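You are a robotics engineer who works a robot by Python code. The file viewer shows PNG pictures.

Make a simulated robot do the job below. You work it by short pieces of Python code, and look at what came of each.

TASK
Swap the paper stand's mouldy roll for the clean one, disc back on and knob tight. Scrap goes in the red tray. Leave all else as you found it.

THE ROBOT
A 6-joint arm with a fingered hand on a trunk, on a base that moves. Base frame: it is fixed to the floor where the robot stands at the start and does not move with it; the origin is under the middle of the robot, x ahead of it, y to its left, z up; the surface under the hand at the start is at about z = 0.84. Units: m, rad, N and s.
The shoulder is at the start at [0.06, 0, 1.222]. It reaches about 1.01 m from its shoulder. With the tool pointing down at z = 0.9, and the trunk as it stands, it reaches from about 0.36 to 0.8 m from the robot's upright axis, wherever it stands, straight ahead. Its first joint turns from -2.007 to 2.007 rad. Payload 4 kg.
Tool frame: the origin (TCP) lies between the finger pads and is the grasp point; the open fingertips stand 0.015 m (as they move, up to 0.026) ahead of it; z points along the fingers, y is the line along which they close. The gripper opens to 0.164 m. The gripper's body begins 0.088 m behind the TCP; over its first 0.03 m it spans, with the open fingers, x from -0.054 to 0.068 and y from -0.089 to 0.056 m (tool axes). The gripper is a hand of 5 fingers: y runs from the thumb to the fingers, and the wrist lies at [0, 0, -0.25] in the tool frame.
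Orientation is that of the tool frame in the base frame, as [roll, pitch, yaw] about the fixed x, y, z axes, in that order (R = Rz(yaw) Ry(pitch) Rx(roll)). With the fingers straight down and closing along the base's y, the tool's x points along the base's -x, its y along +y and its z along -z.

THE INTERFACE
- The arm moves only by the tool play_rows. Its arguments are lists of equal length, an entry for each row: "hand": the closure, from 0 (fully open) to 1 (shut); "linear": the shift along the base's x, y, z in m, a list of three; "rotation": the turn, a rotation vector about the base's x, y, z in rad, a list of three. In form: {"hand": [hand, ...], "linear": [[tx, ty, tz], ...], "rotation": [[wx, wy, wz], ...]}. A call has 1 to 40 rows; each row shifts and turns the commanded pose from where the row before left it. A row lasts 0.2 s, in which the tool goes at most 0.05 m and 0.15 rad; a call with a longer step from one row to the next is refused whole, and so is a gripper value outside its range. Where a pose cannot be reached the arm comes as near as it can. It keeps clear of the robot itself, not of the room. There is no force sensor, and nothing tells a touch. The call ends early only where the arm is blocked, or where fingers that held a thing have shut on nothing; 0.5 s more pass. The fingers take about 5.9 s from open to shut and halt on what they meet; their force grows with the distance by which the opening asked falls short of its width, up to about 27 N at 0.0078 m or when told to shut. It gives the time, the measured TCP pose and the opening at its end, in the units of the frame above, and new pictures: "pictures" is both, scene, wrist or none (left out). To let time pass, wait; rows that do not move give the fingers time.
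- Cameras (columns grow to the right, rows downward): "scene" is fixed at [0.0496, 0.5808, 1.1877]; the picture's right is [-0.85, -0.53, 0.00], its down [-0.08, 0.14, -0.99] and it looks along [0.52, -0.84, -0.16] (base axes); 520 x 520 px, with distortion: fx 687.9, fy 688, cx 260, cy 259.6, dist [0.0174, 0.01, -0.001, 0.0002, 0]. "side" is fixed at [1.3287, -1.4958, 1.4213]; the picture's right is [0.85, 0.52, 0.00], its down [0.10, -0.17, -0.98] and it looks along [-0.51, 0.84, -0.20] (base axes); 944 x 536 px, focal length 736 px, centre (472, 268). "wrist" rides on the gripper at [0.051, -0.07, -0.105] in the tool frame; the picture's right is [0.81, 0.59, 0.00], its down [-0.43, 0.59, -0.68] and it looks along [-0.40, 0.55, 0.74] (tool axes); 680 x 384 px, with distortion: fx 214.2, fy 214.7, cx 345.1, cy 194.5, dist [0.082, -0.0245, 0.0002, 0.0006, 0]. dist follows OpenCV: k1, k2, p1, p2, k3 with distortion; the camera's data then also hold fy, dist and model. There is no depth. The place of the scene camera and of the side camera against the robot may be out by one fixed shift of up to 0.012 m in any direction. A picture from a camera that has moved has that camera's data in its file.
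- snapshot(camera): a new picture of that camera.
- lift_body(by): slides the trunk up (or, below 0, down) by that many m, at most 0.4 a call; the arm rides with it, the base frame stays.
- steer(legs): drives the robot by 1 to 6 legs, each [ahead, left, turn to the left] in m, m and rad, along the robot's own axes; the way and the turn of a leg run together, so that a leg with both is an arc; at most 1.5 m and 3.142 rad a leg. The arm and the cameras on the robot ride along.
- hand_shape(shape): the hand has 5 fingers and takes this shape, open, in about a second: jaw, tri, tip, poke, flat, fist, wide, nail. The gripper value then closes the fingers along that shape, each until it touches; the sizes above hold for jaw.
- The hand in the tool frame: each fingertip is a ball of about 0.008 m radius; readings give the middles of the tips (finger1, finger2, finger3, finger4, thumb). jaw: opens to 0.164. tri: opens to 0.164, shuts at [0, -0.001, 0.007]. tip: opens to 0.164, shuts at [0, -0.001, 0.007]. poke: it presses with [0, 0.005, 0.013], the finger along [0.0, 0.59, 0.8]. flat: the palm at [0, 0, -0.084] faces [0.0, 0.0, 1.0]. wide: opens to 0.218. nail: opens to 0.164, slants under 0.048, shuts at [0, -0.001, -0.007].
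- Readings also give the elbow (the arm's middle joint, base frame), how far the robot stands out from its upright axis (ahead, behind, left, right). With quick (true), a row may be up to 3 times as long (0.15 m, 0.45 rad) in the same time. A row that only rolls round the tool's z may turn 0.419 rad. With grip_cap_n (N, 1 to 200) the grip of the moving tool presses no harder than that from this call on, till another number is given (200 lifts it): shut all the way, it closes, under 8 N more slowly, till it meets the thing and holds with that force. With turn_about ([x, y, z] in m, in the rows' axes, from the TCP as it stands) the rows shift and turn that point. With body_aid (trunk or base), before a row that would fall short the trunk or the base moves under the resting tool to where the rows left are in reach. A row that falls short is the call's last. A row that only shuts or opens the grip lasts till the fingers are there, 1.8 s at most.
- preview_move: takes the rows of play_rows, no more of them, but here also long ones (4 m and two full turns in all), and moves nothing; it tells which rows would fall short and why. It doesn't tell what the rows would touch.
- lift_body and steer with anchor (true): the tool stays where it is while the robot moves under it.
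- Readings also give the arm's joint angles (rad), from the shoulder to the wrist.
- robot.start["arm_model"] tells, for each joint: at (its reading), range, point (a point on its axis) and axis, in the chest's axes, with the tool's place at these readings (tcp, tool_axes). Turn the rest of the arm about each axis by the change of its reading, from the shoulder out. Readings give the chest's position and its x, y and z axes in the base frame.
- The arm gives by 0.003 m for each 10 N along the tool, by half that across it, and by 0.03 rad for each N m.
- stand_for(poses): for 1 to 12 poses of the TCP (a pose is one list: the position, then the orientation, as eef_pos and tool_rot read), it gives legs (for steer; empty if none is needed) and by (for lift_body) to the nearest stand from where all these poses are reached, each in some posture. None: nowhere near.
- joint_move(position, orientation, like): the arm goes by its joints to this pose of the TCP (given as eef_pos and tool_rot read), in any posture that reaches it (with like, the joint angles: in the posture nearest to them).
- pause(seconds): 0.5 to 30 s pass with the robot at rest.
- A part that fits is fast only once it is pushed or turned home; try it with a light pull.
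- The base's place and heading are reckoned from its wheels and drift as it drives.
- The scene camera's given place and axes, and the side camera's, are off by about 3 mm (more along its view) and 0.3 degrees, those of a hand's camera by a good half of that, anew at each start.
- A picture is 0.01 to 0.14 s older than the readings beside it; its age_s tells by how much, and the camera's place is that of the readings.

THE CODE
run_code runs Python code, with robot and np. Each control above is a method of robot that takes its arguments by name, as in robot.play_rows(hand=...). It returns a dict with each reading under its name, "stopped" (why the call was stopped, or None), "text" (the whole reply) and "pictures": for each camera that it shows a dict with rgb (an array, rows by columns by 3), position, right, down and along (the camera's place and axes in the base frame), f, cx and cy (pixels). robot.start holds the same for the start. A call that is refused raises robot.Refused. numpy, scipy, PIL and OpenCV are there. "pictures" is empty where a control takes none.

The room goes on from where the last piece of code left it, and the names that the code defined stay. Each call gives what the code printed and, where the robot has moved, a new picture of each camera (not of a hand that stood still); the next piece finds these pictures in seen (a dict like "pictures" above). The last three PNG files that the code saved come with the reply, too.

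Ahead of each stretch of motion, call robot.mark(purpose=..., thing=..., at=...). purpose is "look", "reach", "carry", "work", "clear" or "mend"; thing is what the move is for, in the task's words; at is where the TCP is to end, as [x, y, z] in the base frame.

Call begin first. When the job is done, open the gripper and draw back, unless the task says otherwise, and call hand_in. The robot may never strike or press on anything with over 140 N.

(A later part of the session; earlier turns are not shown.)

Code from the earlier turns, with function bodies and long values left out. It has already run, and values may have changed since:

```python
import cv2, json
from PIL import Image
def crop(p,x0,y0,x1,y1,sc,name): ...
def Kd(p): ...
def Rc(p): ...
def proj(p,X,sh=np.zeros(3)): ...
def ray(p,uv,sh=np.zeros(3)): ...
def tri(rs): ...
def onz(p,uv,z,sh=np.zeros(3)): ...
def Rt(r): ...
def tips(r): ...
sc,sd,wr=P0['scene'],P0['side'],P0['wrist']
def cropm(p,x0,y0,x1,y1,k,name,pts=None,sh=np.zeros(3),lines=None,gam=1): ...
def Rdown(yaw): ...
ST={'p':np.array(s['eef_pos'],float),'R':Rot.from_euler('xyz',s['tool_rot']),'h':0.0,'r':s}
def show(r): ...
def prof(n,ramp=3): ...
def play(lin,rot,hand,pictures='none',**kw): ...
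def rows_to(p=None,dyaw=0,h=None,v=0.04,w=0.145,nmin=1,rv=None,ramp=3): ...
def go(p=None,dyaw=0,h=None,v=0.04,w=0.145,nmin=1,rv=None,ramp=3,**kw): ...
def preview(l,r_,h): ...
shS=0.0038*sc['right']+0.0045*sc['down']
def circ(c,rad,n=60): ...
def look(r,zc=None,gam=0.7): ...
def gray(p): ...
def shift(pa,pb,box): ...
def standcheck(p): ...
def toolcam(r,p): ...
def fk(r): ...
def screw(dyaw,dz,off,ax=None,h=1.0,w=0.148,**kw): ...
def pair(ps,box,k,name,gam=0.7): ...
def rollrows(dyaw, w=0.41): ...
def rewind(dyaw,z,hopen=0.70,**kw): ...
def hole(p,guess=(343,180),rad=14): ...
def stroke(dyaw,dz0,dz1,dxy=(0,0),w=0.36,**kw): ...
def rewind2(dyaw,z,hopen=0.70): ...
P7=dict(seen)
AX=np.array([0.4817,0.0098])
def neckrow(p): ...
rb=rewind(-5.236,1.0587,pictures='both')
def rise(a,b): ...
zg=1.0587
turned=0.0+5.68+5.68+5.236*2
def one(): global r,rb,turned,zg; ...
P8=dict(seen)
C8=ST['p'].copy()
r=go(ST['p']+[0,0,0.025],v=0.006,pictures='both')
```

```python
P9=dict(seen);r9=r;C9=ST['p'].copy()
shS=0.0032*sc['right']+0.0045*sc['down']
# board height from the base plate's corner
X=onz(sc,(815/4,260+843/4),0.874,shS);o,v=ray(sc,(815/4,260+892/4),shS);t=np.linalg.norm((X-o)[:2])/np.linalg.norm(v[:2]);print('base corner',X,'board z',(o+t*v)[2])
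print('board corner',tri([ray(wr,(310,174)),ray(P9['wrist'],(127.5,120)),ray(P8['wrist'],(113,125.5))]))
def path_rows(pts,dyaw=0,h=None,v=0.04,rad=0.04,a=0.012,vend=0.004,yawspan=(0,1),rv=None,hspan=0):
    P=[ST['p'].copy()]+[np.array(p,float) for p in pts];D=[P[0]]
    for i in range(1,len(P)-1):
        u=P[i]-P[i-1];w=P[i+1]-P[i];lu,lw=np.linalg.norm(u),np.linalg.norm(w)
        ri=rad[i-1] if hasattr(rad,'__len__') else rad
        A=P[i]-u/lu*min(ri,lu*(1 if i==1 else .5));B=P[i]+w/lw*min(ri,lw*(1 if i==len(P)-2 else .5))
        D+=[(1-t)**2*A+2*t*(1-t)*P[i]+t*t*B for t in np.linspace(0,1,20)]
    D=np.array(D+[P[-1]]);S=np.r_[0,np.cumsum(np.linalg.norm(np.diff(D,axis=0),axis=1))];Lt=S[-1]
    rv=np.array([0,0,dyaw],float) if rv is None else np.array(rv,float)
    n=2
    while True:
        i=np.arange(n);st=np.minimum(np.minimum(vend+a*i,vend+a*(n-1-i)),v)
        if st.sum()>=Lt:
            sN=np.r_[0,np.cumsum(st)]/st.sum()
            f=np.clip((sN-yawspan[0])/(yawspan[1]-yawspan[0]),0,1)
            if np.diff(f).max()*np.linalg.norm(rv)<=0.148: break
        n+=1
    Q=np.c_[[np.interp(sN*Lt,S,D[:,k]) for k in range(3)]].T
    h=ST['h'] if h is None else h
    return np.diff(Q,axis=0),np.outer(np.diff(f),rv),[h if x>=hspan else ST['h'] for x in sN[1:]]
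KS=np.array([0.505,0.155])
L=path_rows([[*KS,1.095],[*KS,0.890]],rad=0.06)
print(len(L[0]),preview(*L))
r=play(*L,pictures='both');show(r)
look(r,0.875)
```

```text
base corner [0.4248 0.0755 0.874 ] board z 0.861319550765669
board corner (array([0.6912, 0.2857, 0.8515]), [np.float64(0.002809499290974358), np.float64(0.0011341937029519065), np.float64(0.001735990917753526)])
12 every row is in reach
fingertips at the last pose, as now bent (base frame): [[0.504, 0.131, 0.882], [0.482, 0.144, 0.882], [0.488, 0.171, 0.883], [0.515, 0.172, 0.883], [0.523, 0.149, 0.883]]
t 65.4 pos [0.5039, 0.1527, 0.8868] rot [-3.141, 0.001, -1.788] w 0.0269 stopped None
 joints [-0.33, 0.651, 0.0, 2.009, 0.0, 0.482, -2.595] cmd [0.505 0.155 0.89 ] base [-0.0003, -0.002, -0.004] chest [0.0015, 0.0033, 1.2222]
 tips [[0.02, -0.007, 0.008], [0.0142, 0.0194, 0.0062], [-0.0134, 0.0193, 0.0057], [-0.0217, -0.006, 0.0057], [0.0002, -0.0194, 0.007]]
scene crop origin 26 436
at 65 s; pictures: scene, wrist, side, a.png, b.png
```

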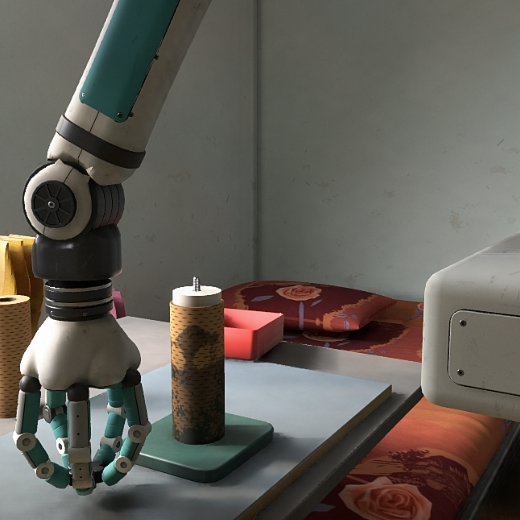

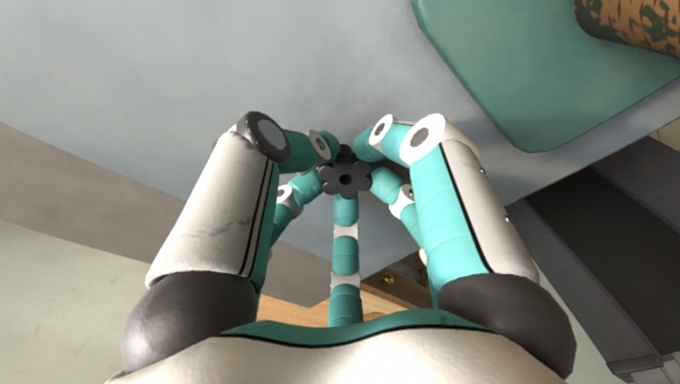

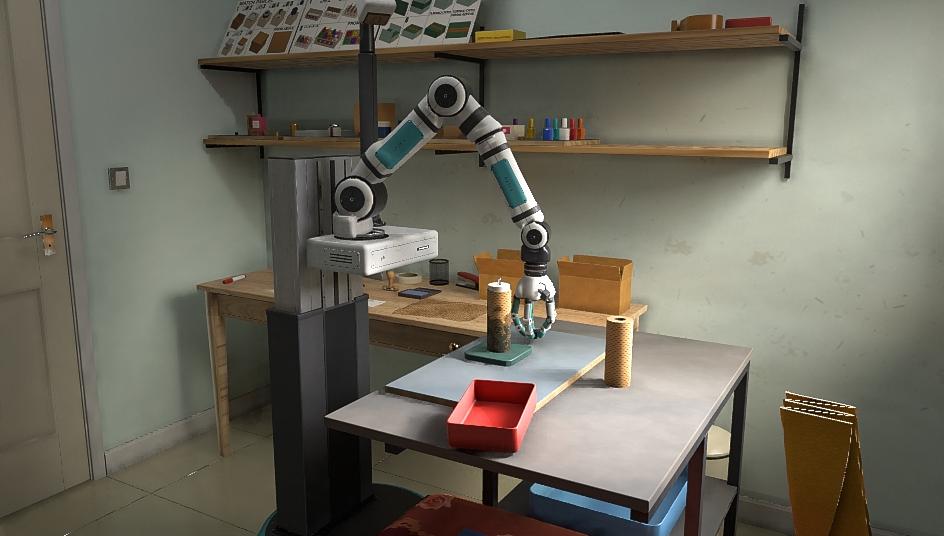

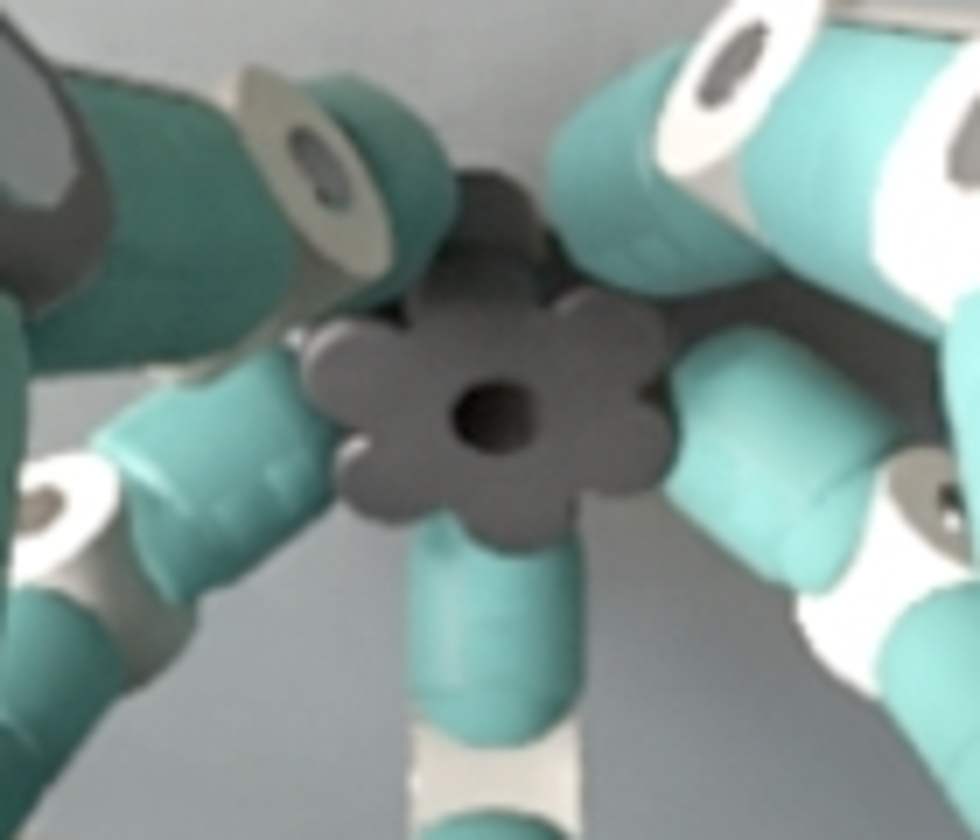

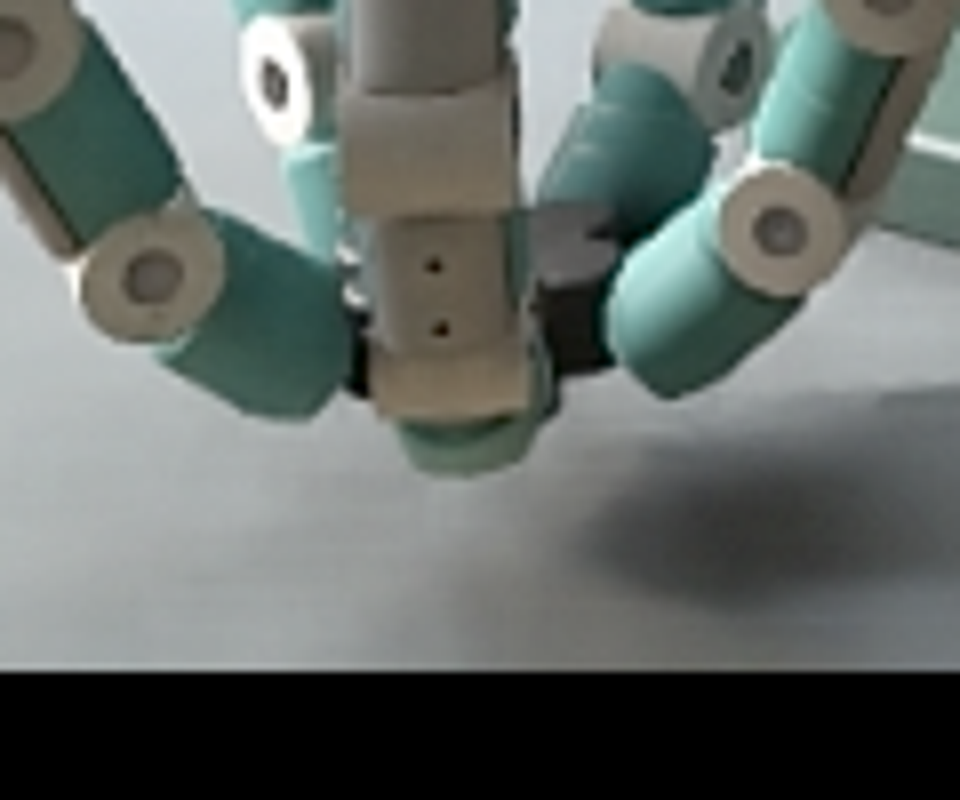

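```python
P10=dict(seen);w10=P10['wrist']
print('base corner',tri([ray(w10,(536,151)),ray(sc,(815/4,260+840/4),shS),ray(P9['wrist'],(411,72))]))
for z in(0.85,0.855,0.86):
    print(z,'+y edge',[onz(w10,q,z)[:2] for q in[(2,121.5),(160,178)]],[onz(wr,q,z)[:2] for q in[(310,174),(456,68)]],onz(P9['wrist'],(127.5,120),z)[:2])
    print('   -x edge',[onz(w10,q,z)[:2] for q in[(520,190),(678,116)]],[onz(wr,q,z)[:2] for q in[(456,68),(437,3)]],[onz(sc,q,z,shS)[:2] for q in[(391,384),(236,518)]])
cropm(w10,480,60,680,220,5,'a.png',gam=0.7);cropm(w10,0,100,200,220,5,'b.png',gam=0.7)
```

```text
base corner (array([0.4294, 0.0162, 0.8617]), [np.float64(0.05104557173775377), np.float64(0.033523913373359714), np.float64(0.07239980523277138)])
0.85 +y edge [array([0.6883, 0.2904]), array([0.5983, 0.2747])] [array([0.6888, 0.285 ]), array([0.3552, 0.2675])] [0.6929 0.2883]
   -x edge [array([0.3634, 0.0843]), array([ 0.3561, -0.0081])] [array([0.3552, 0.2675]), array([0.3536, 0.1743])] [array([ 0.3868, -0.3222]), array([0.3735, 0.0959])]
0.855 +y edge [array([0.6838, 0.2834]), array([0.597 , 0.2683])] [array([0.6858, 0.2826]), array([0.3563, 0.2653])] [0.6906 0.2833]
   -x edge [array([0.3703, 0.0844]), array([ 0.3632, -0.0048])] [array([0.3563, 0.2653]), array([0.3547, 0.1732])] [array([ 0.3817, -0.3087]), array([0.3686, 0.1031])]
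0.86 +y edge [array([0.6794, 0.2764]), array([0.5957, 0.2618])] [array([0.6827, 0.2801]), array([0.3574, 0.263 ])] [0.6884 0.2783]
   -x edge [array([0.3771, 0.0846]), array([ 0.3703, -0.0014])] [array([0.3574, 0.263 ]), array([0.3559, 0.1722])] [array([ 0.3766, -0.2951]), array([0.3637, 0.1104])]
at 65 s; pictures: a.png, b.png
```

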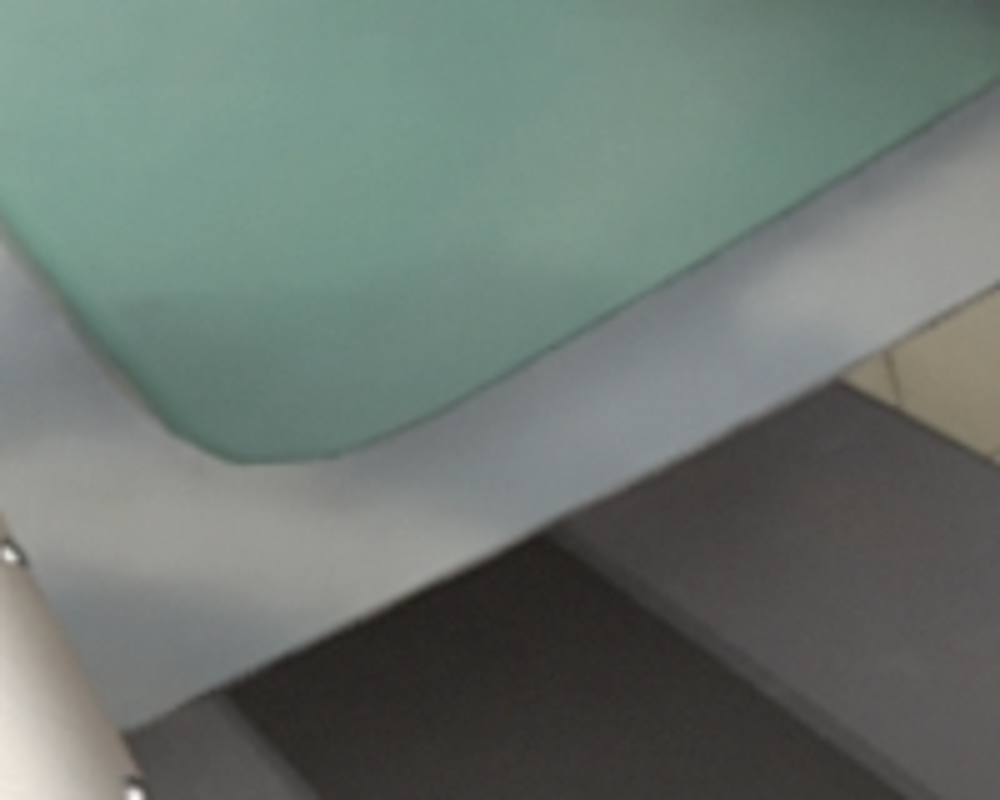

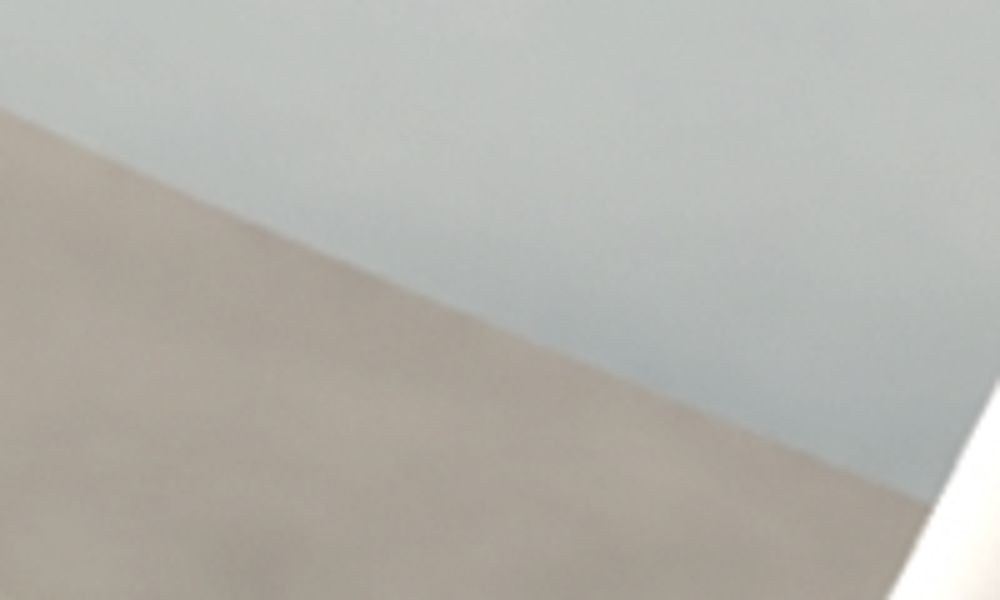

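```python
print('base corner',tri([ray(w10,(528,152.5)),ray(sc,(815/4,260+842/4),shS)]))
print('base corner2',tri([ray(wr,(287,28)),ray(sc,(478/4,260+746/4),shS),ray(P9['wrist'],(283,84))]))
def ortho(p,z,x0,x1,y0,y1,res=0.0004,sh=np.zeros(3)):
    xs=np.arange(x0,x1,res);ys=np.arange(y1,y0,-res);X,Y=np.meshgrid(xs,ys)
    Pt=np.c_[X.ravel(),Y.ravel(),np.full(X.size,z)]
    Yc=(Pt-np.array(p['position'])-sh)@Rc(p).T;K,d=Kd(p)
    a=Yc[:,0]/Yc[:,2];b=Yc[:,1]/Yc[:,2];r2=a*a+b*b;f=1+d[0]*r2+d[1]*r2*r2
    u=K[0,0]*(a*f+2*d[2]*a*b+d[3]*(r2+2*a*a))+K[0,2]-.5;v=K[1,1]*(b*f+d[2]*(r2+2*b*b)+2*d[3]*a*b)+K[1,2]-.5
    u[(r2>3.6)|(Yc[:,2]<=0)]=-10
    return cv2.remap(np.asarray(p['rgb']).astype(np.uint8),u.reshape(X.shape).astype(np.float32),v.reshape(X.shape).astype(np.float32),cv2.INTER_CUBIC)
ims=[]
for z in(0.866,0.870,0.874):
    A=[ortho(p,z,0.39,0.59,-0.09,0.11,sh=sh) for p,sh in((w10,np.zeros(3)),(sc,shS),(P9['wrist'],np.zeros(3)))]
    E=[np.clip((a[...,1].astype(float)-a[...,0]-0.5*np.clip(a[...,2].astype(float)-a[...,1],0,99)*4)/(a[...,1]+10.)*1200,0,255) for a in A]
    ims.append(np.dstack(E).astype(np.uint8))
Image.fromarray(np.hstack(ims)).save('a.png')
```

```text
base corner (array([0.4266, 0.0709, 0.8731]), [np.float64(0.001670331699222927), np.float64(0.0016703316992229668)])
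base corner2 (array([0.5377, 0.0713, 0.8684]), [np.float64(0.004992949997406714), np.float64(0.002116569590530837), np.float64(0.0037842664042110927)])
at 65 s; pictures: a.png
```

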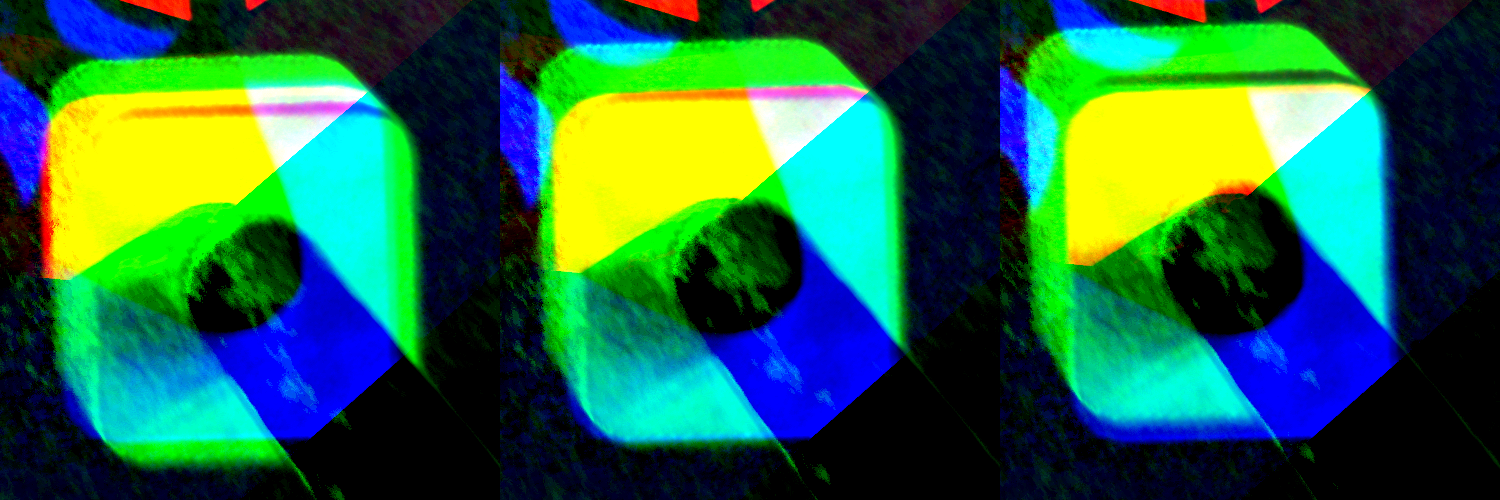

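```python
r10=r
r=play([[0,0,-0.004],[0,0,-0.003],[0,0,-0.002],[0,0,-0.001]],np.zeros((4,3)),[1]*4,pictures='both');show(r)
print('hand px',shift(P10['scene'],r['pictures']['scene'],(30,300,125,385)),'expected',np.diff(proj(sc,[[*KS,0.99],[*KS,0.98]]),axis=0))
print(hole(r10['pictures']['wrist']),hole(r['pictures']['wrist']))
look(r,0.875)
```

```text
t 66.5 pos [0.5024, 0.153, 0.8796] rot [-3.14, 0.001, -1.788] w 0.027 stopped None
 joints [-0.33, 0.672, 0.0, 2.005, 0.0, 0.461, -2.595] cmd [0.505 0.155 0.88 ] base [-0.0003, -0.002, -0.004] chest [0.0015, 0.0033, 1.2222]
 tips [[0.0204, -0.0058, 0.0073], [0.0142, 0.0194, 0.0062], [-0.014, 0.0192, 0.0064], [-0.0207, -0.0063, 0.0065], [0.0002, -0.0194, 0.007]]
hand px [0.87 9.98 0.97] expected [[ 0.4413 10.5634]]
[345.4479 179.2446] [345.5489 179.2997]
scene crop origin 27 437
at 67 s; pictures: scene, wrist, side, a.png, b.png
```

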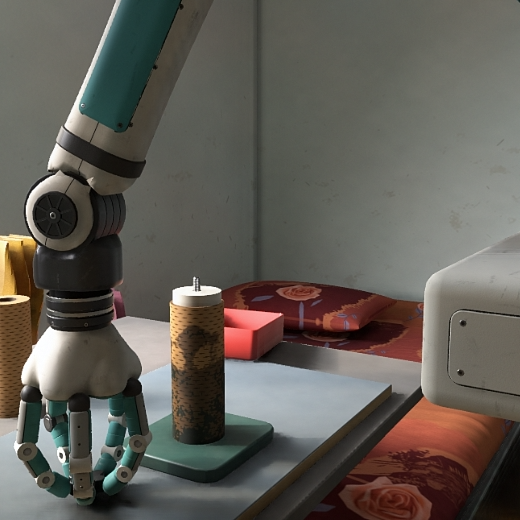

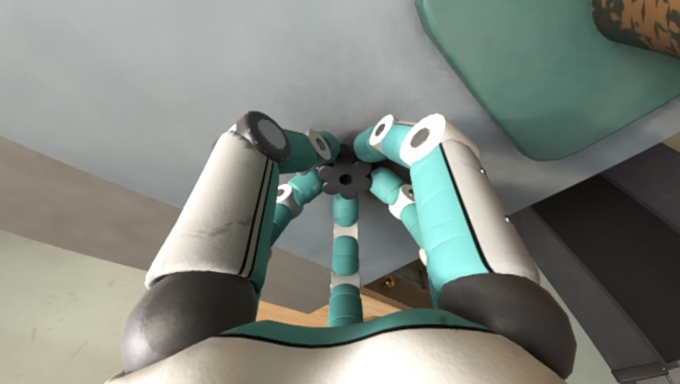

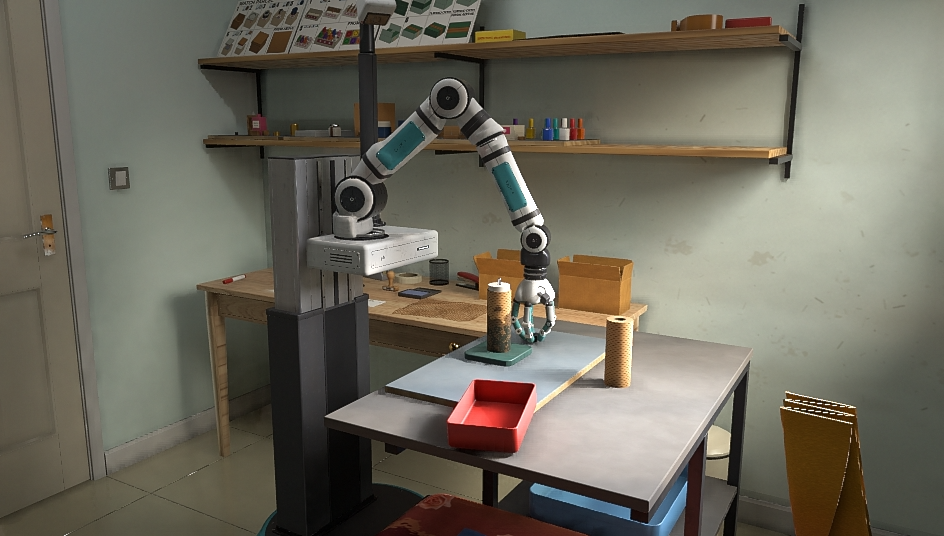

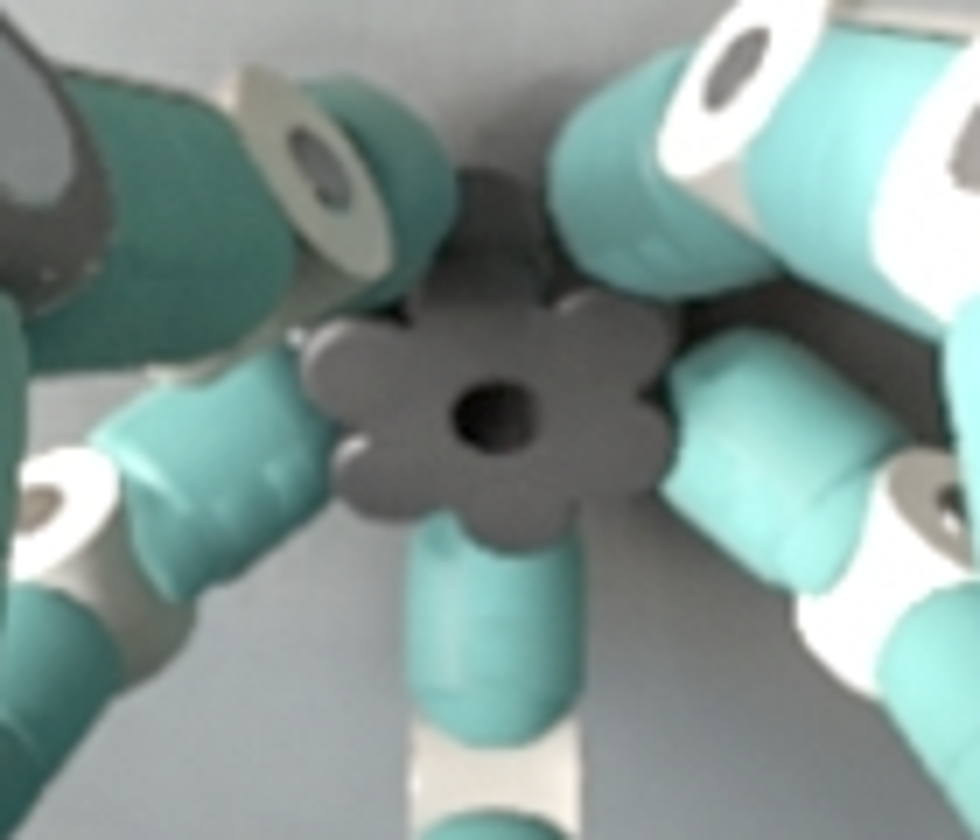

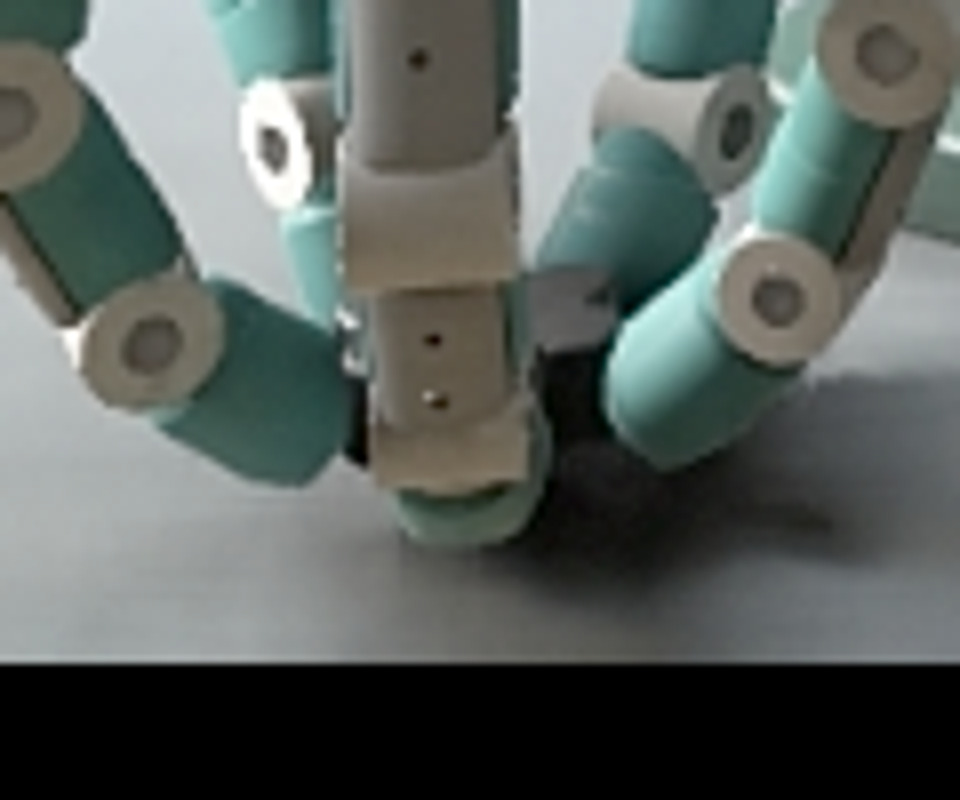

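```python
P11=dict(seen)
r=play([[0,0,-0.0015]],np.zeros((1,3)),[1],pictures='both')
k=shift(P11['scene'],robot.snapshot(camera='scene')['pictures']['scene'],(30,310,125,395));print(k,r['eef_pos'],hole(r['pictures']['wrist']))
if k[1]<1.0:
    KZ=ST['p'][2]
    robot.mark(purpose='clear',thing='knob',at=[*KS,0.90])
    r=play([[0,0,0],[0,0,0.006],[0,0,0.014]],np.zeros((3,3)),[0.70,0.6,0.52],pictures='both');show(r)
look(r,0.875)
```

```text
[-0.05  0.94  1.  ] [0.5026, 0.1532, 0.8771] [345.56   179.2936]
t 69.2 pos [0.5031, 0.1527, 0.898] rot [-3.14, 0.001, -1.788] w 0.0734 stopped None
 joints [-0.332, 0.63, 0.0, 2.014, 0.0, 0.496, -2.594] cmd [0.505  0.155  0.8985] base [-0.0003, -0.002, -0.004] chest [0.0013, 0.0032, 1.2222]
 tips [[0.0433, -0.0144, 0.0064], [0.0256, 0.0365, 0.0076], [-0.0264, 0.0357, 0.0078], [-0.0419, -0.0138, 0.0064], [0.0, -0.0451, 0.0075]]
scene crop origin 26 436
at 69 s; pictures: scene, wrist, side, a.png, b.png
```

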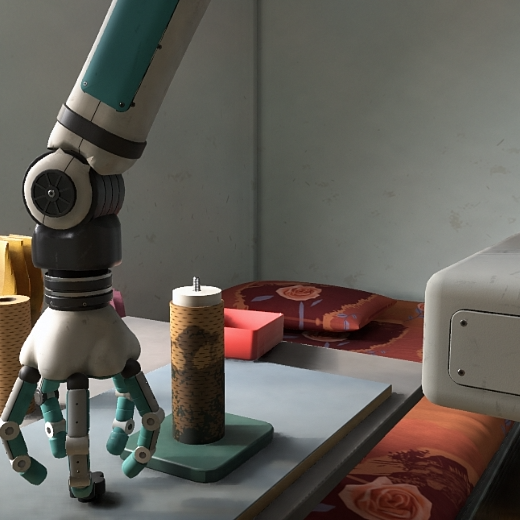

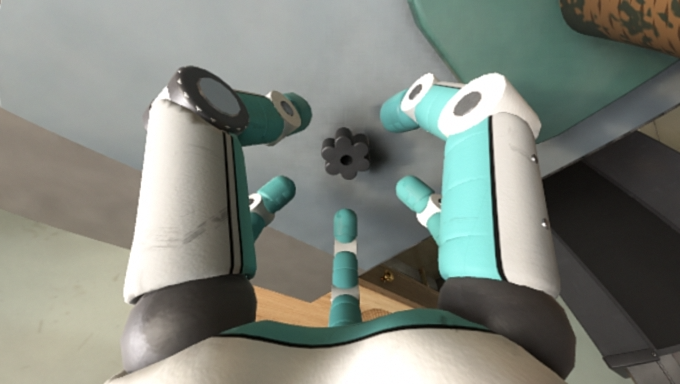

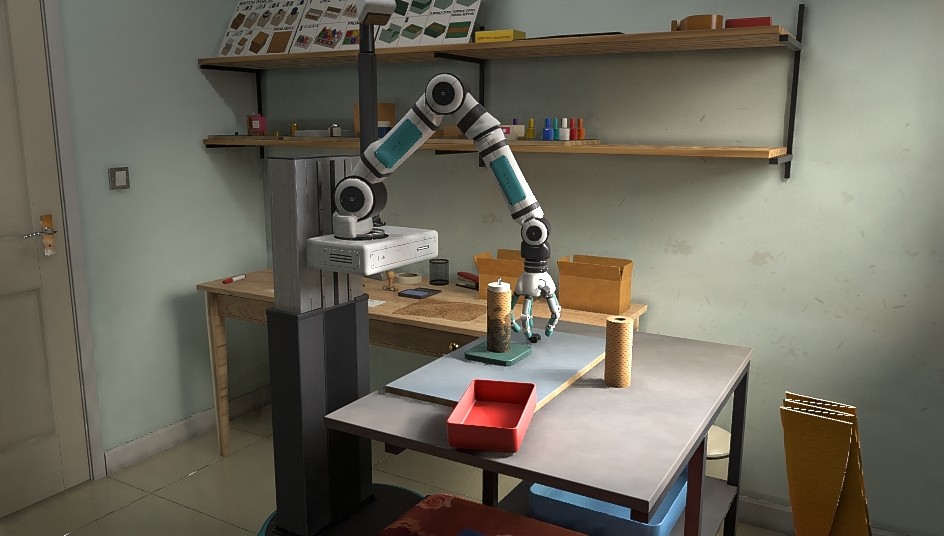

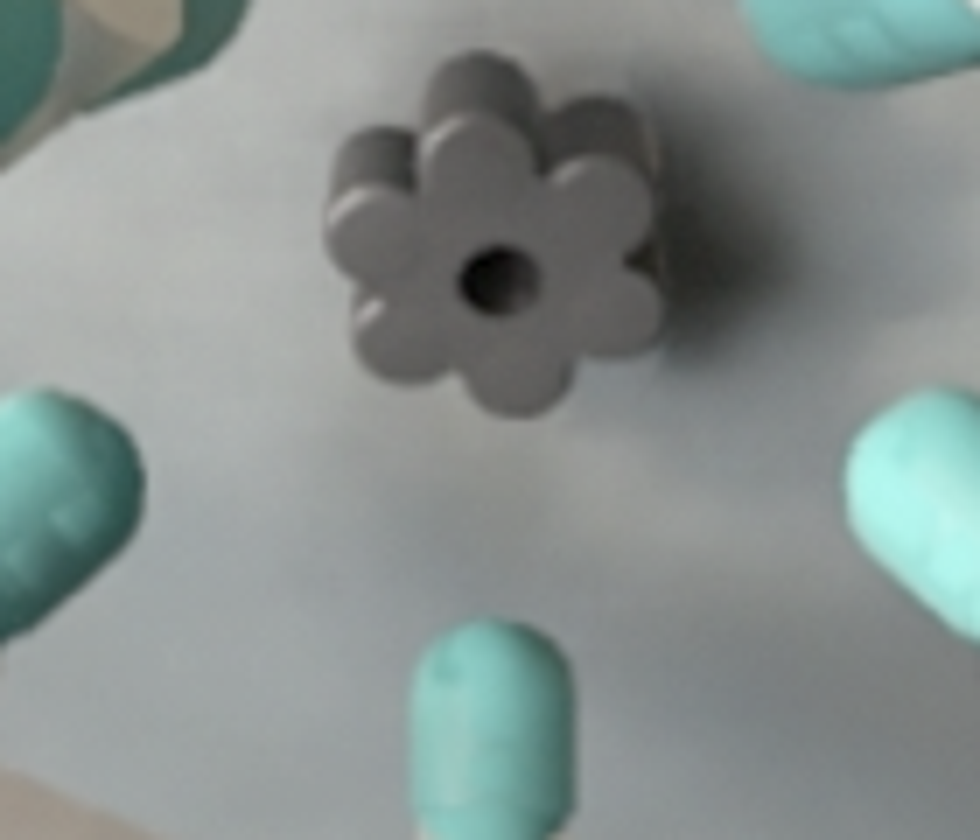

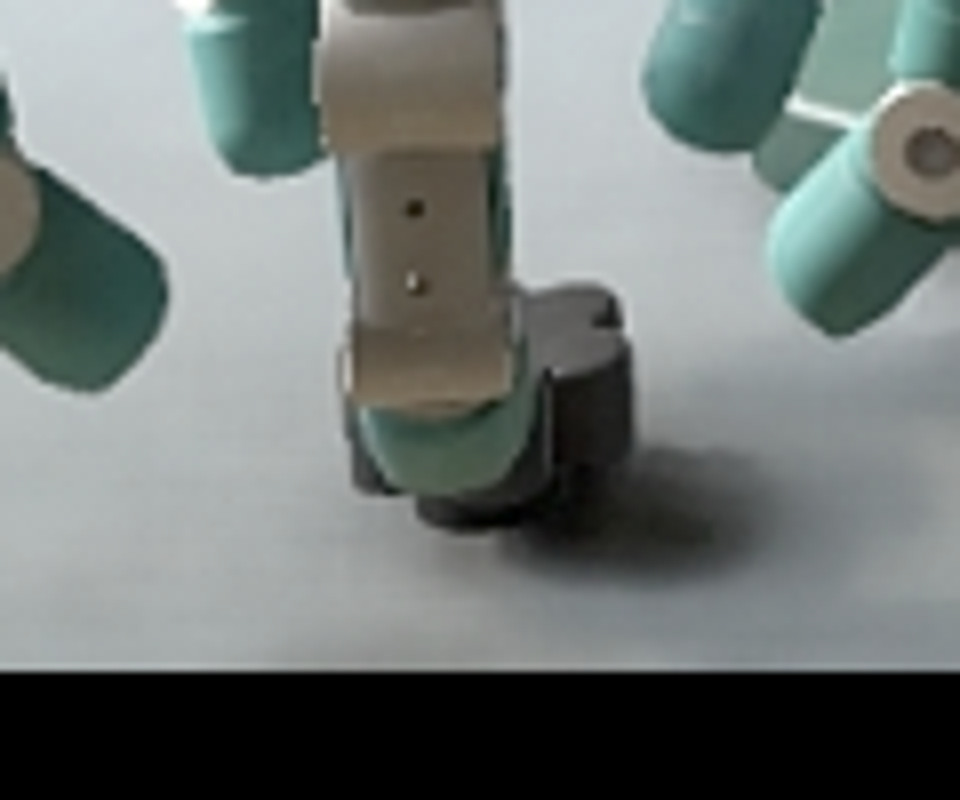

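```python
P12=dict(seen);r12=r;C12=ST['p'].copy();print(hole(P12['wrist'],(346,160)))
robot.mark(purpose='reach',thing='disc',at=[0.481,0.008,1.0375])
L=path_rows([[*KS,1.12],[*AX,1.12],[*AX,1.0395]],dyaw=-1.93,h=0.56,rad=[0.07,0.04],yawspan=(0.15,1),v=0.028,a=0.01)
print(len(L[0]),preview(*L))
r=play(*L,pictures='both');show(r)
look(r,1.035)
```

```text
[346.051  160.0069]
19 every row is in reach
fingertips at the last pose, as now bent (base frame): [[0.436, 0.019, 1.031], [0.477, 0.053, 1.031], [0.521, 0.024, 1.031], [0.507, -0.027, 1.032], [0.455, -0.03, 1.031]]
t 73.4 pos [0.4805, 0.0074, 1.0377] rot [-3.136, -0.001, 2.567] w 0.0724 stopped None
 joints [-0.016, 0.222, 0.0, 2.169, -0.005, 0.752, -0.977] cmd [0.4817 0.0098 1.0395] base [-0.0003, -0.002, -0.004] chest [0.001, 0.0008, 1.2214]
 tips [[0.0417, -0.0131, 0.0067], [0.0256, 0.0365, 0.0076], [-0.0259, 0.0359, 0.0057], [-0.042, -0.0141, 0.0071], [-0.0006, -0.0438, 0.0061]]
scene crop origin 137 245
at 73 s; pictures: scene, wrist, side, a.png, b.png
```

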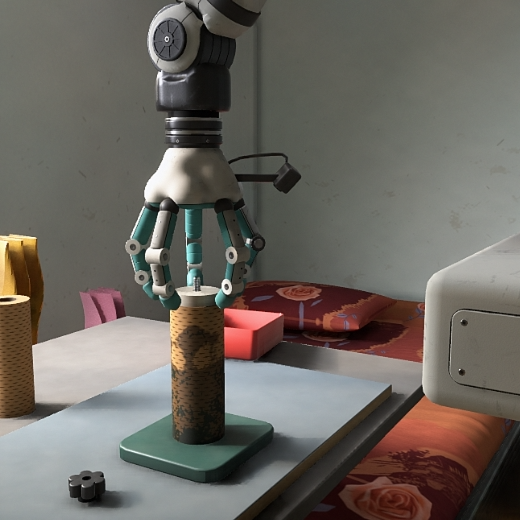

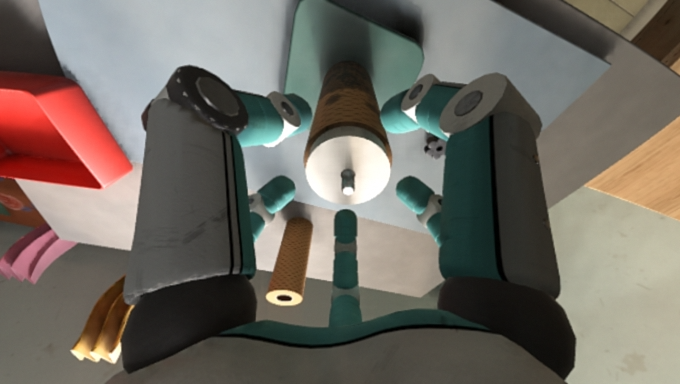

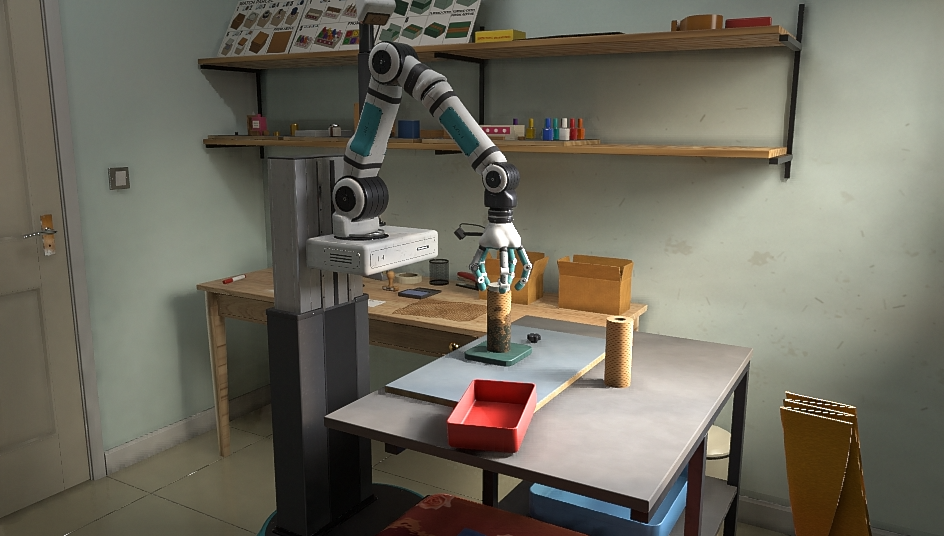

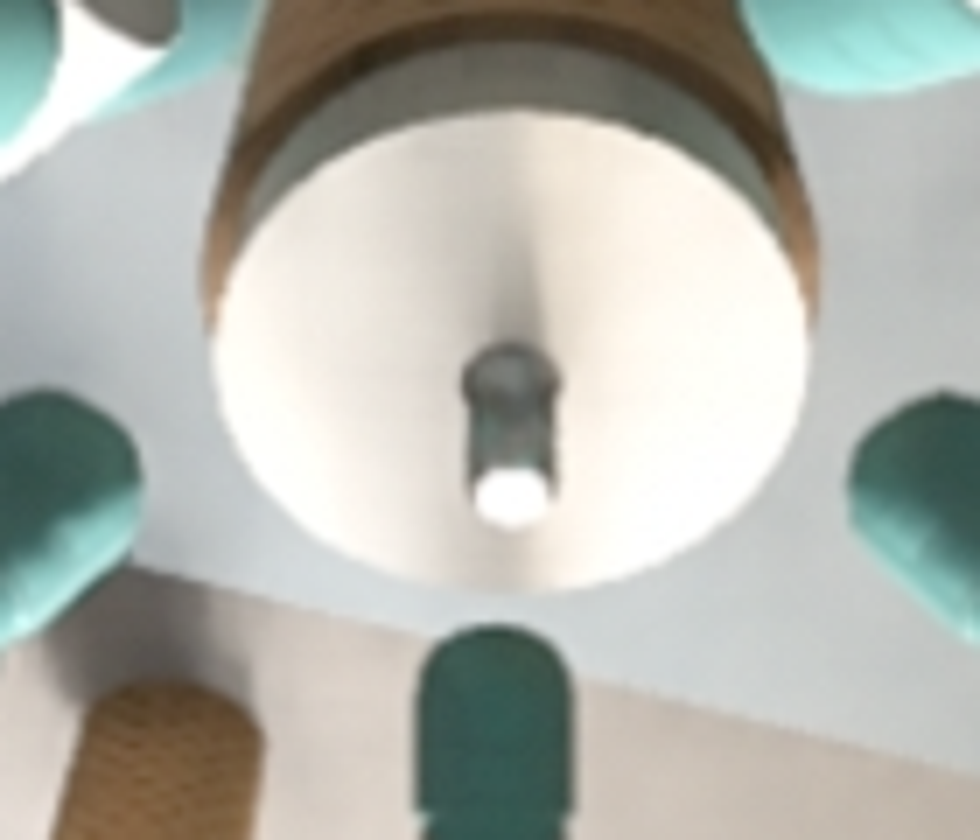

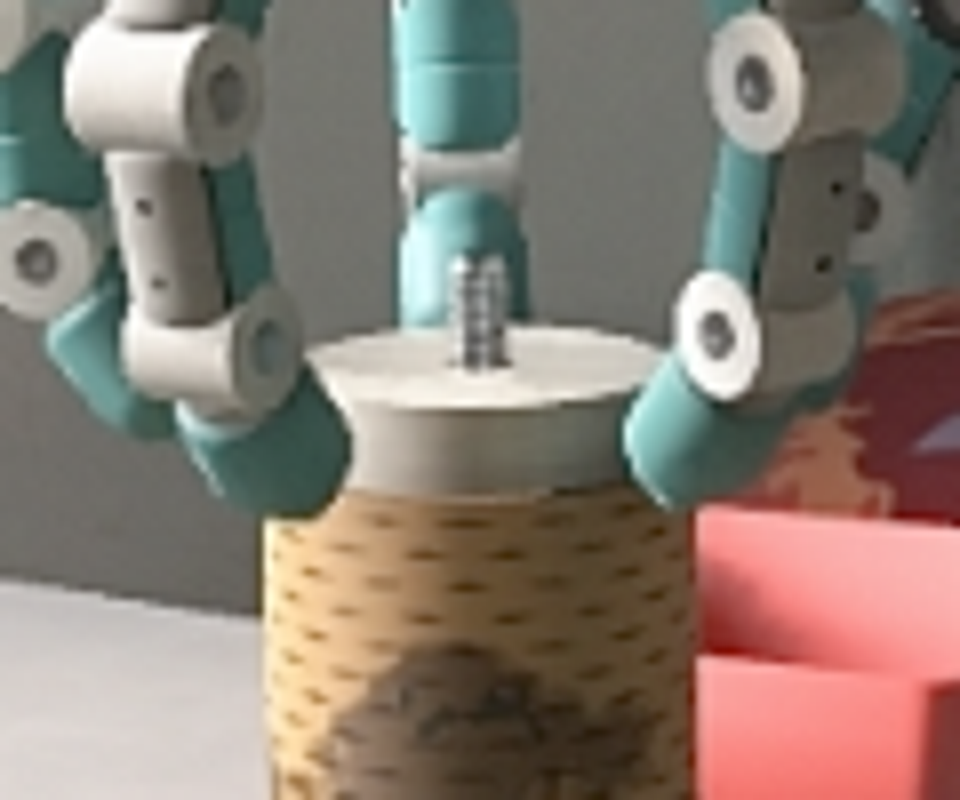

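```python
P13=dict(seen);r13=r;C13=ST['p'].copy()
AX=np.array([0.4812,0.0109])
r=play([np.r_[AX,1.0395]-ST['p'],[0,0,0]],np.zeros((2,3)),[0.6,1.0],pictures='both',grip_cap_n=8);show(r);r14=r
robot.mark(purpose='carry',thing='disc',at=[0.60,0.11,0.872])
r=go(ST['p']+[0,0,0.036],v=0.006,pictures='both');show(r);r15=r
standcheck(r['pictures']['scene'])
pair([r14['pictures']['wrist'],r['pictures']['wrist']],(285,110,405,230),6,'a.png')
pair([r14['pictures']['scene'],r['pictures']['scene']],(150,230,245,325),8,'b.png')
```

```text
t 75.4 pos [0.4794, 0.0082, 1.038] rot [-3.136, -0.002, 2.57] w 0.0471 stopped None
 joints [-0.019, 0.222, 0.0, 2.171, -0.005, 0.754, -0.976] cmd [0.4812 0.0109 1.0395] base [-0.0003, -0.002, -0.004] chest [0.001, 0.0008, 1.2214]
 tips [[0.0298, -0.0092, 0.0061], [0.0179, 0.0258, 0.006], [-0.019, 0.0249, 0.0062], [-0.0304, -0.0098, 0.0059], [0.0003, -0.0295, 0.0057]]
t 77.7 pos [0.4788, 0.0079, 1.0734] rot [-3.136, 0.0, 2.57] w 0.047 stopped None
 joints [-0.019, 0.15, 0.0, 2.15, -0.005, 0.843, -0.976] cmd [0.4812 0.0109 1.0755] base [-0.0003, -0.002, -0.004] chest [0.0009, 0.0009, 1.2214]
 tips [[0.0298, -0.0092, 0.0061], [0.019, 0.0252, 0.0063], [-0.0192, 0.0262, 0.006], [-0.0304, -0.0098, 0.0059], [0.0003, -0.0295, 0.0057]]
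baseL [ 0.57 -0.21  0.99] baseF [ 0.62 -0.42  0.99] baseR [ 0.29 -0.28  1.  ]
at 78 s; pictures: scene, wrist, side, a.png, b.png
```

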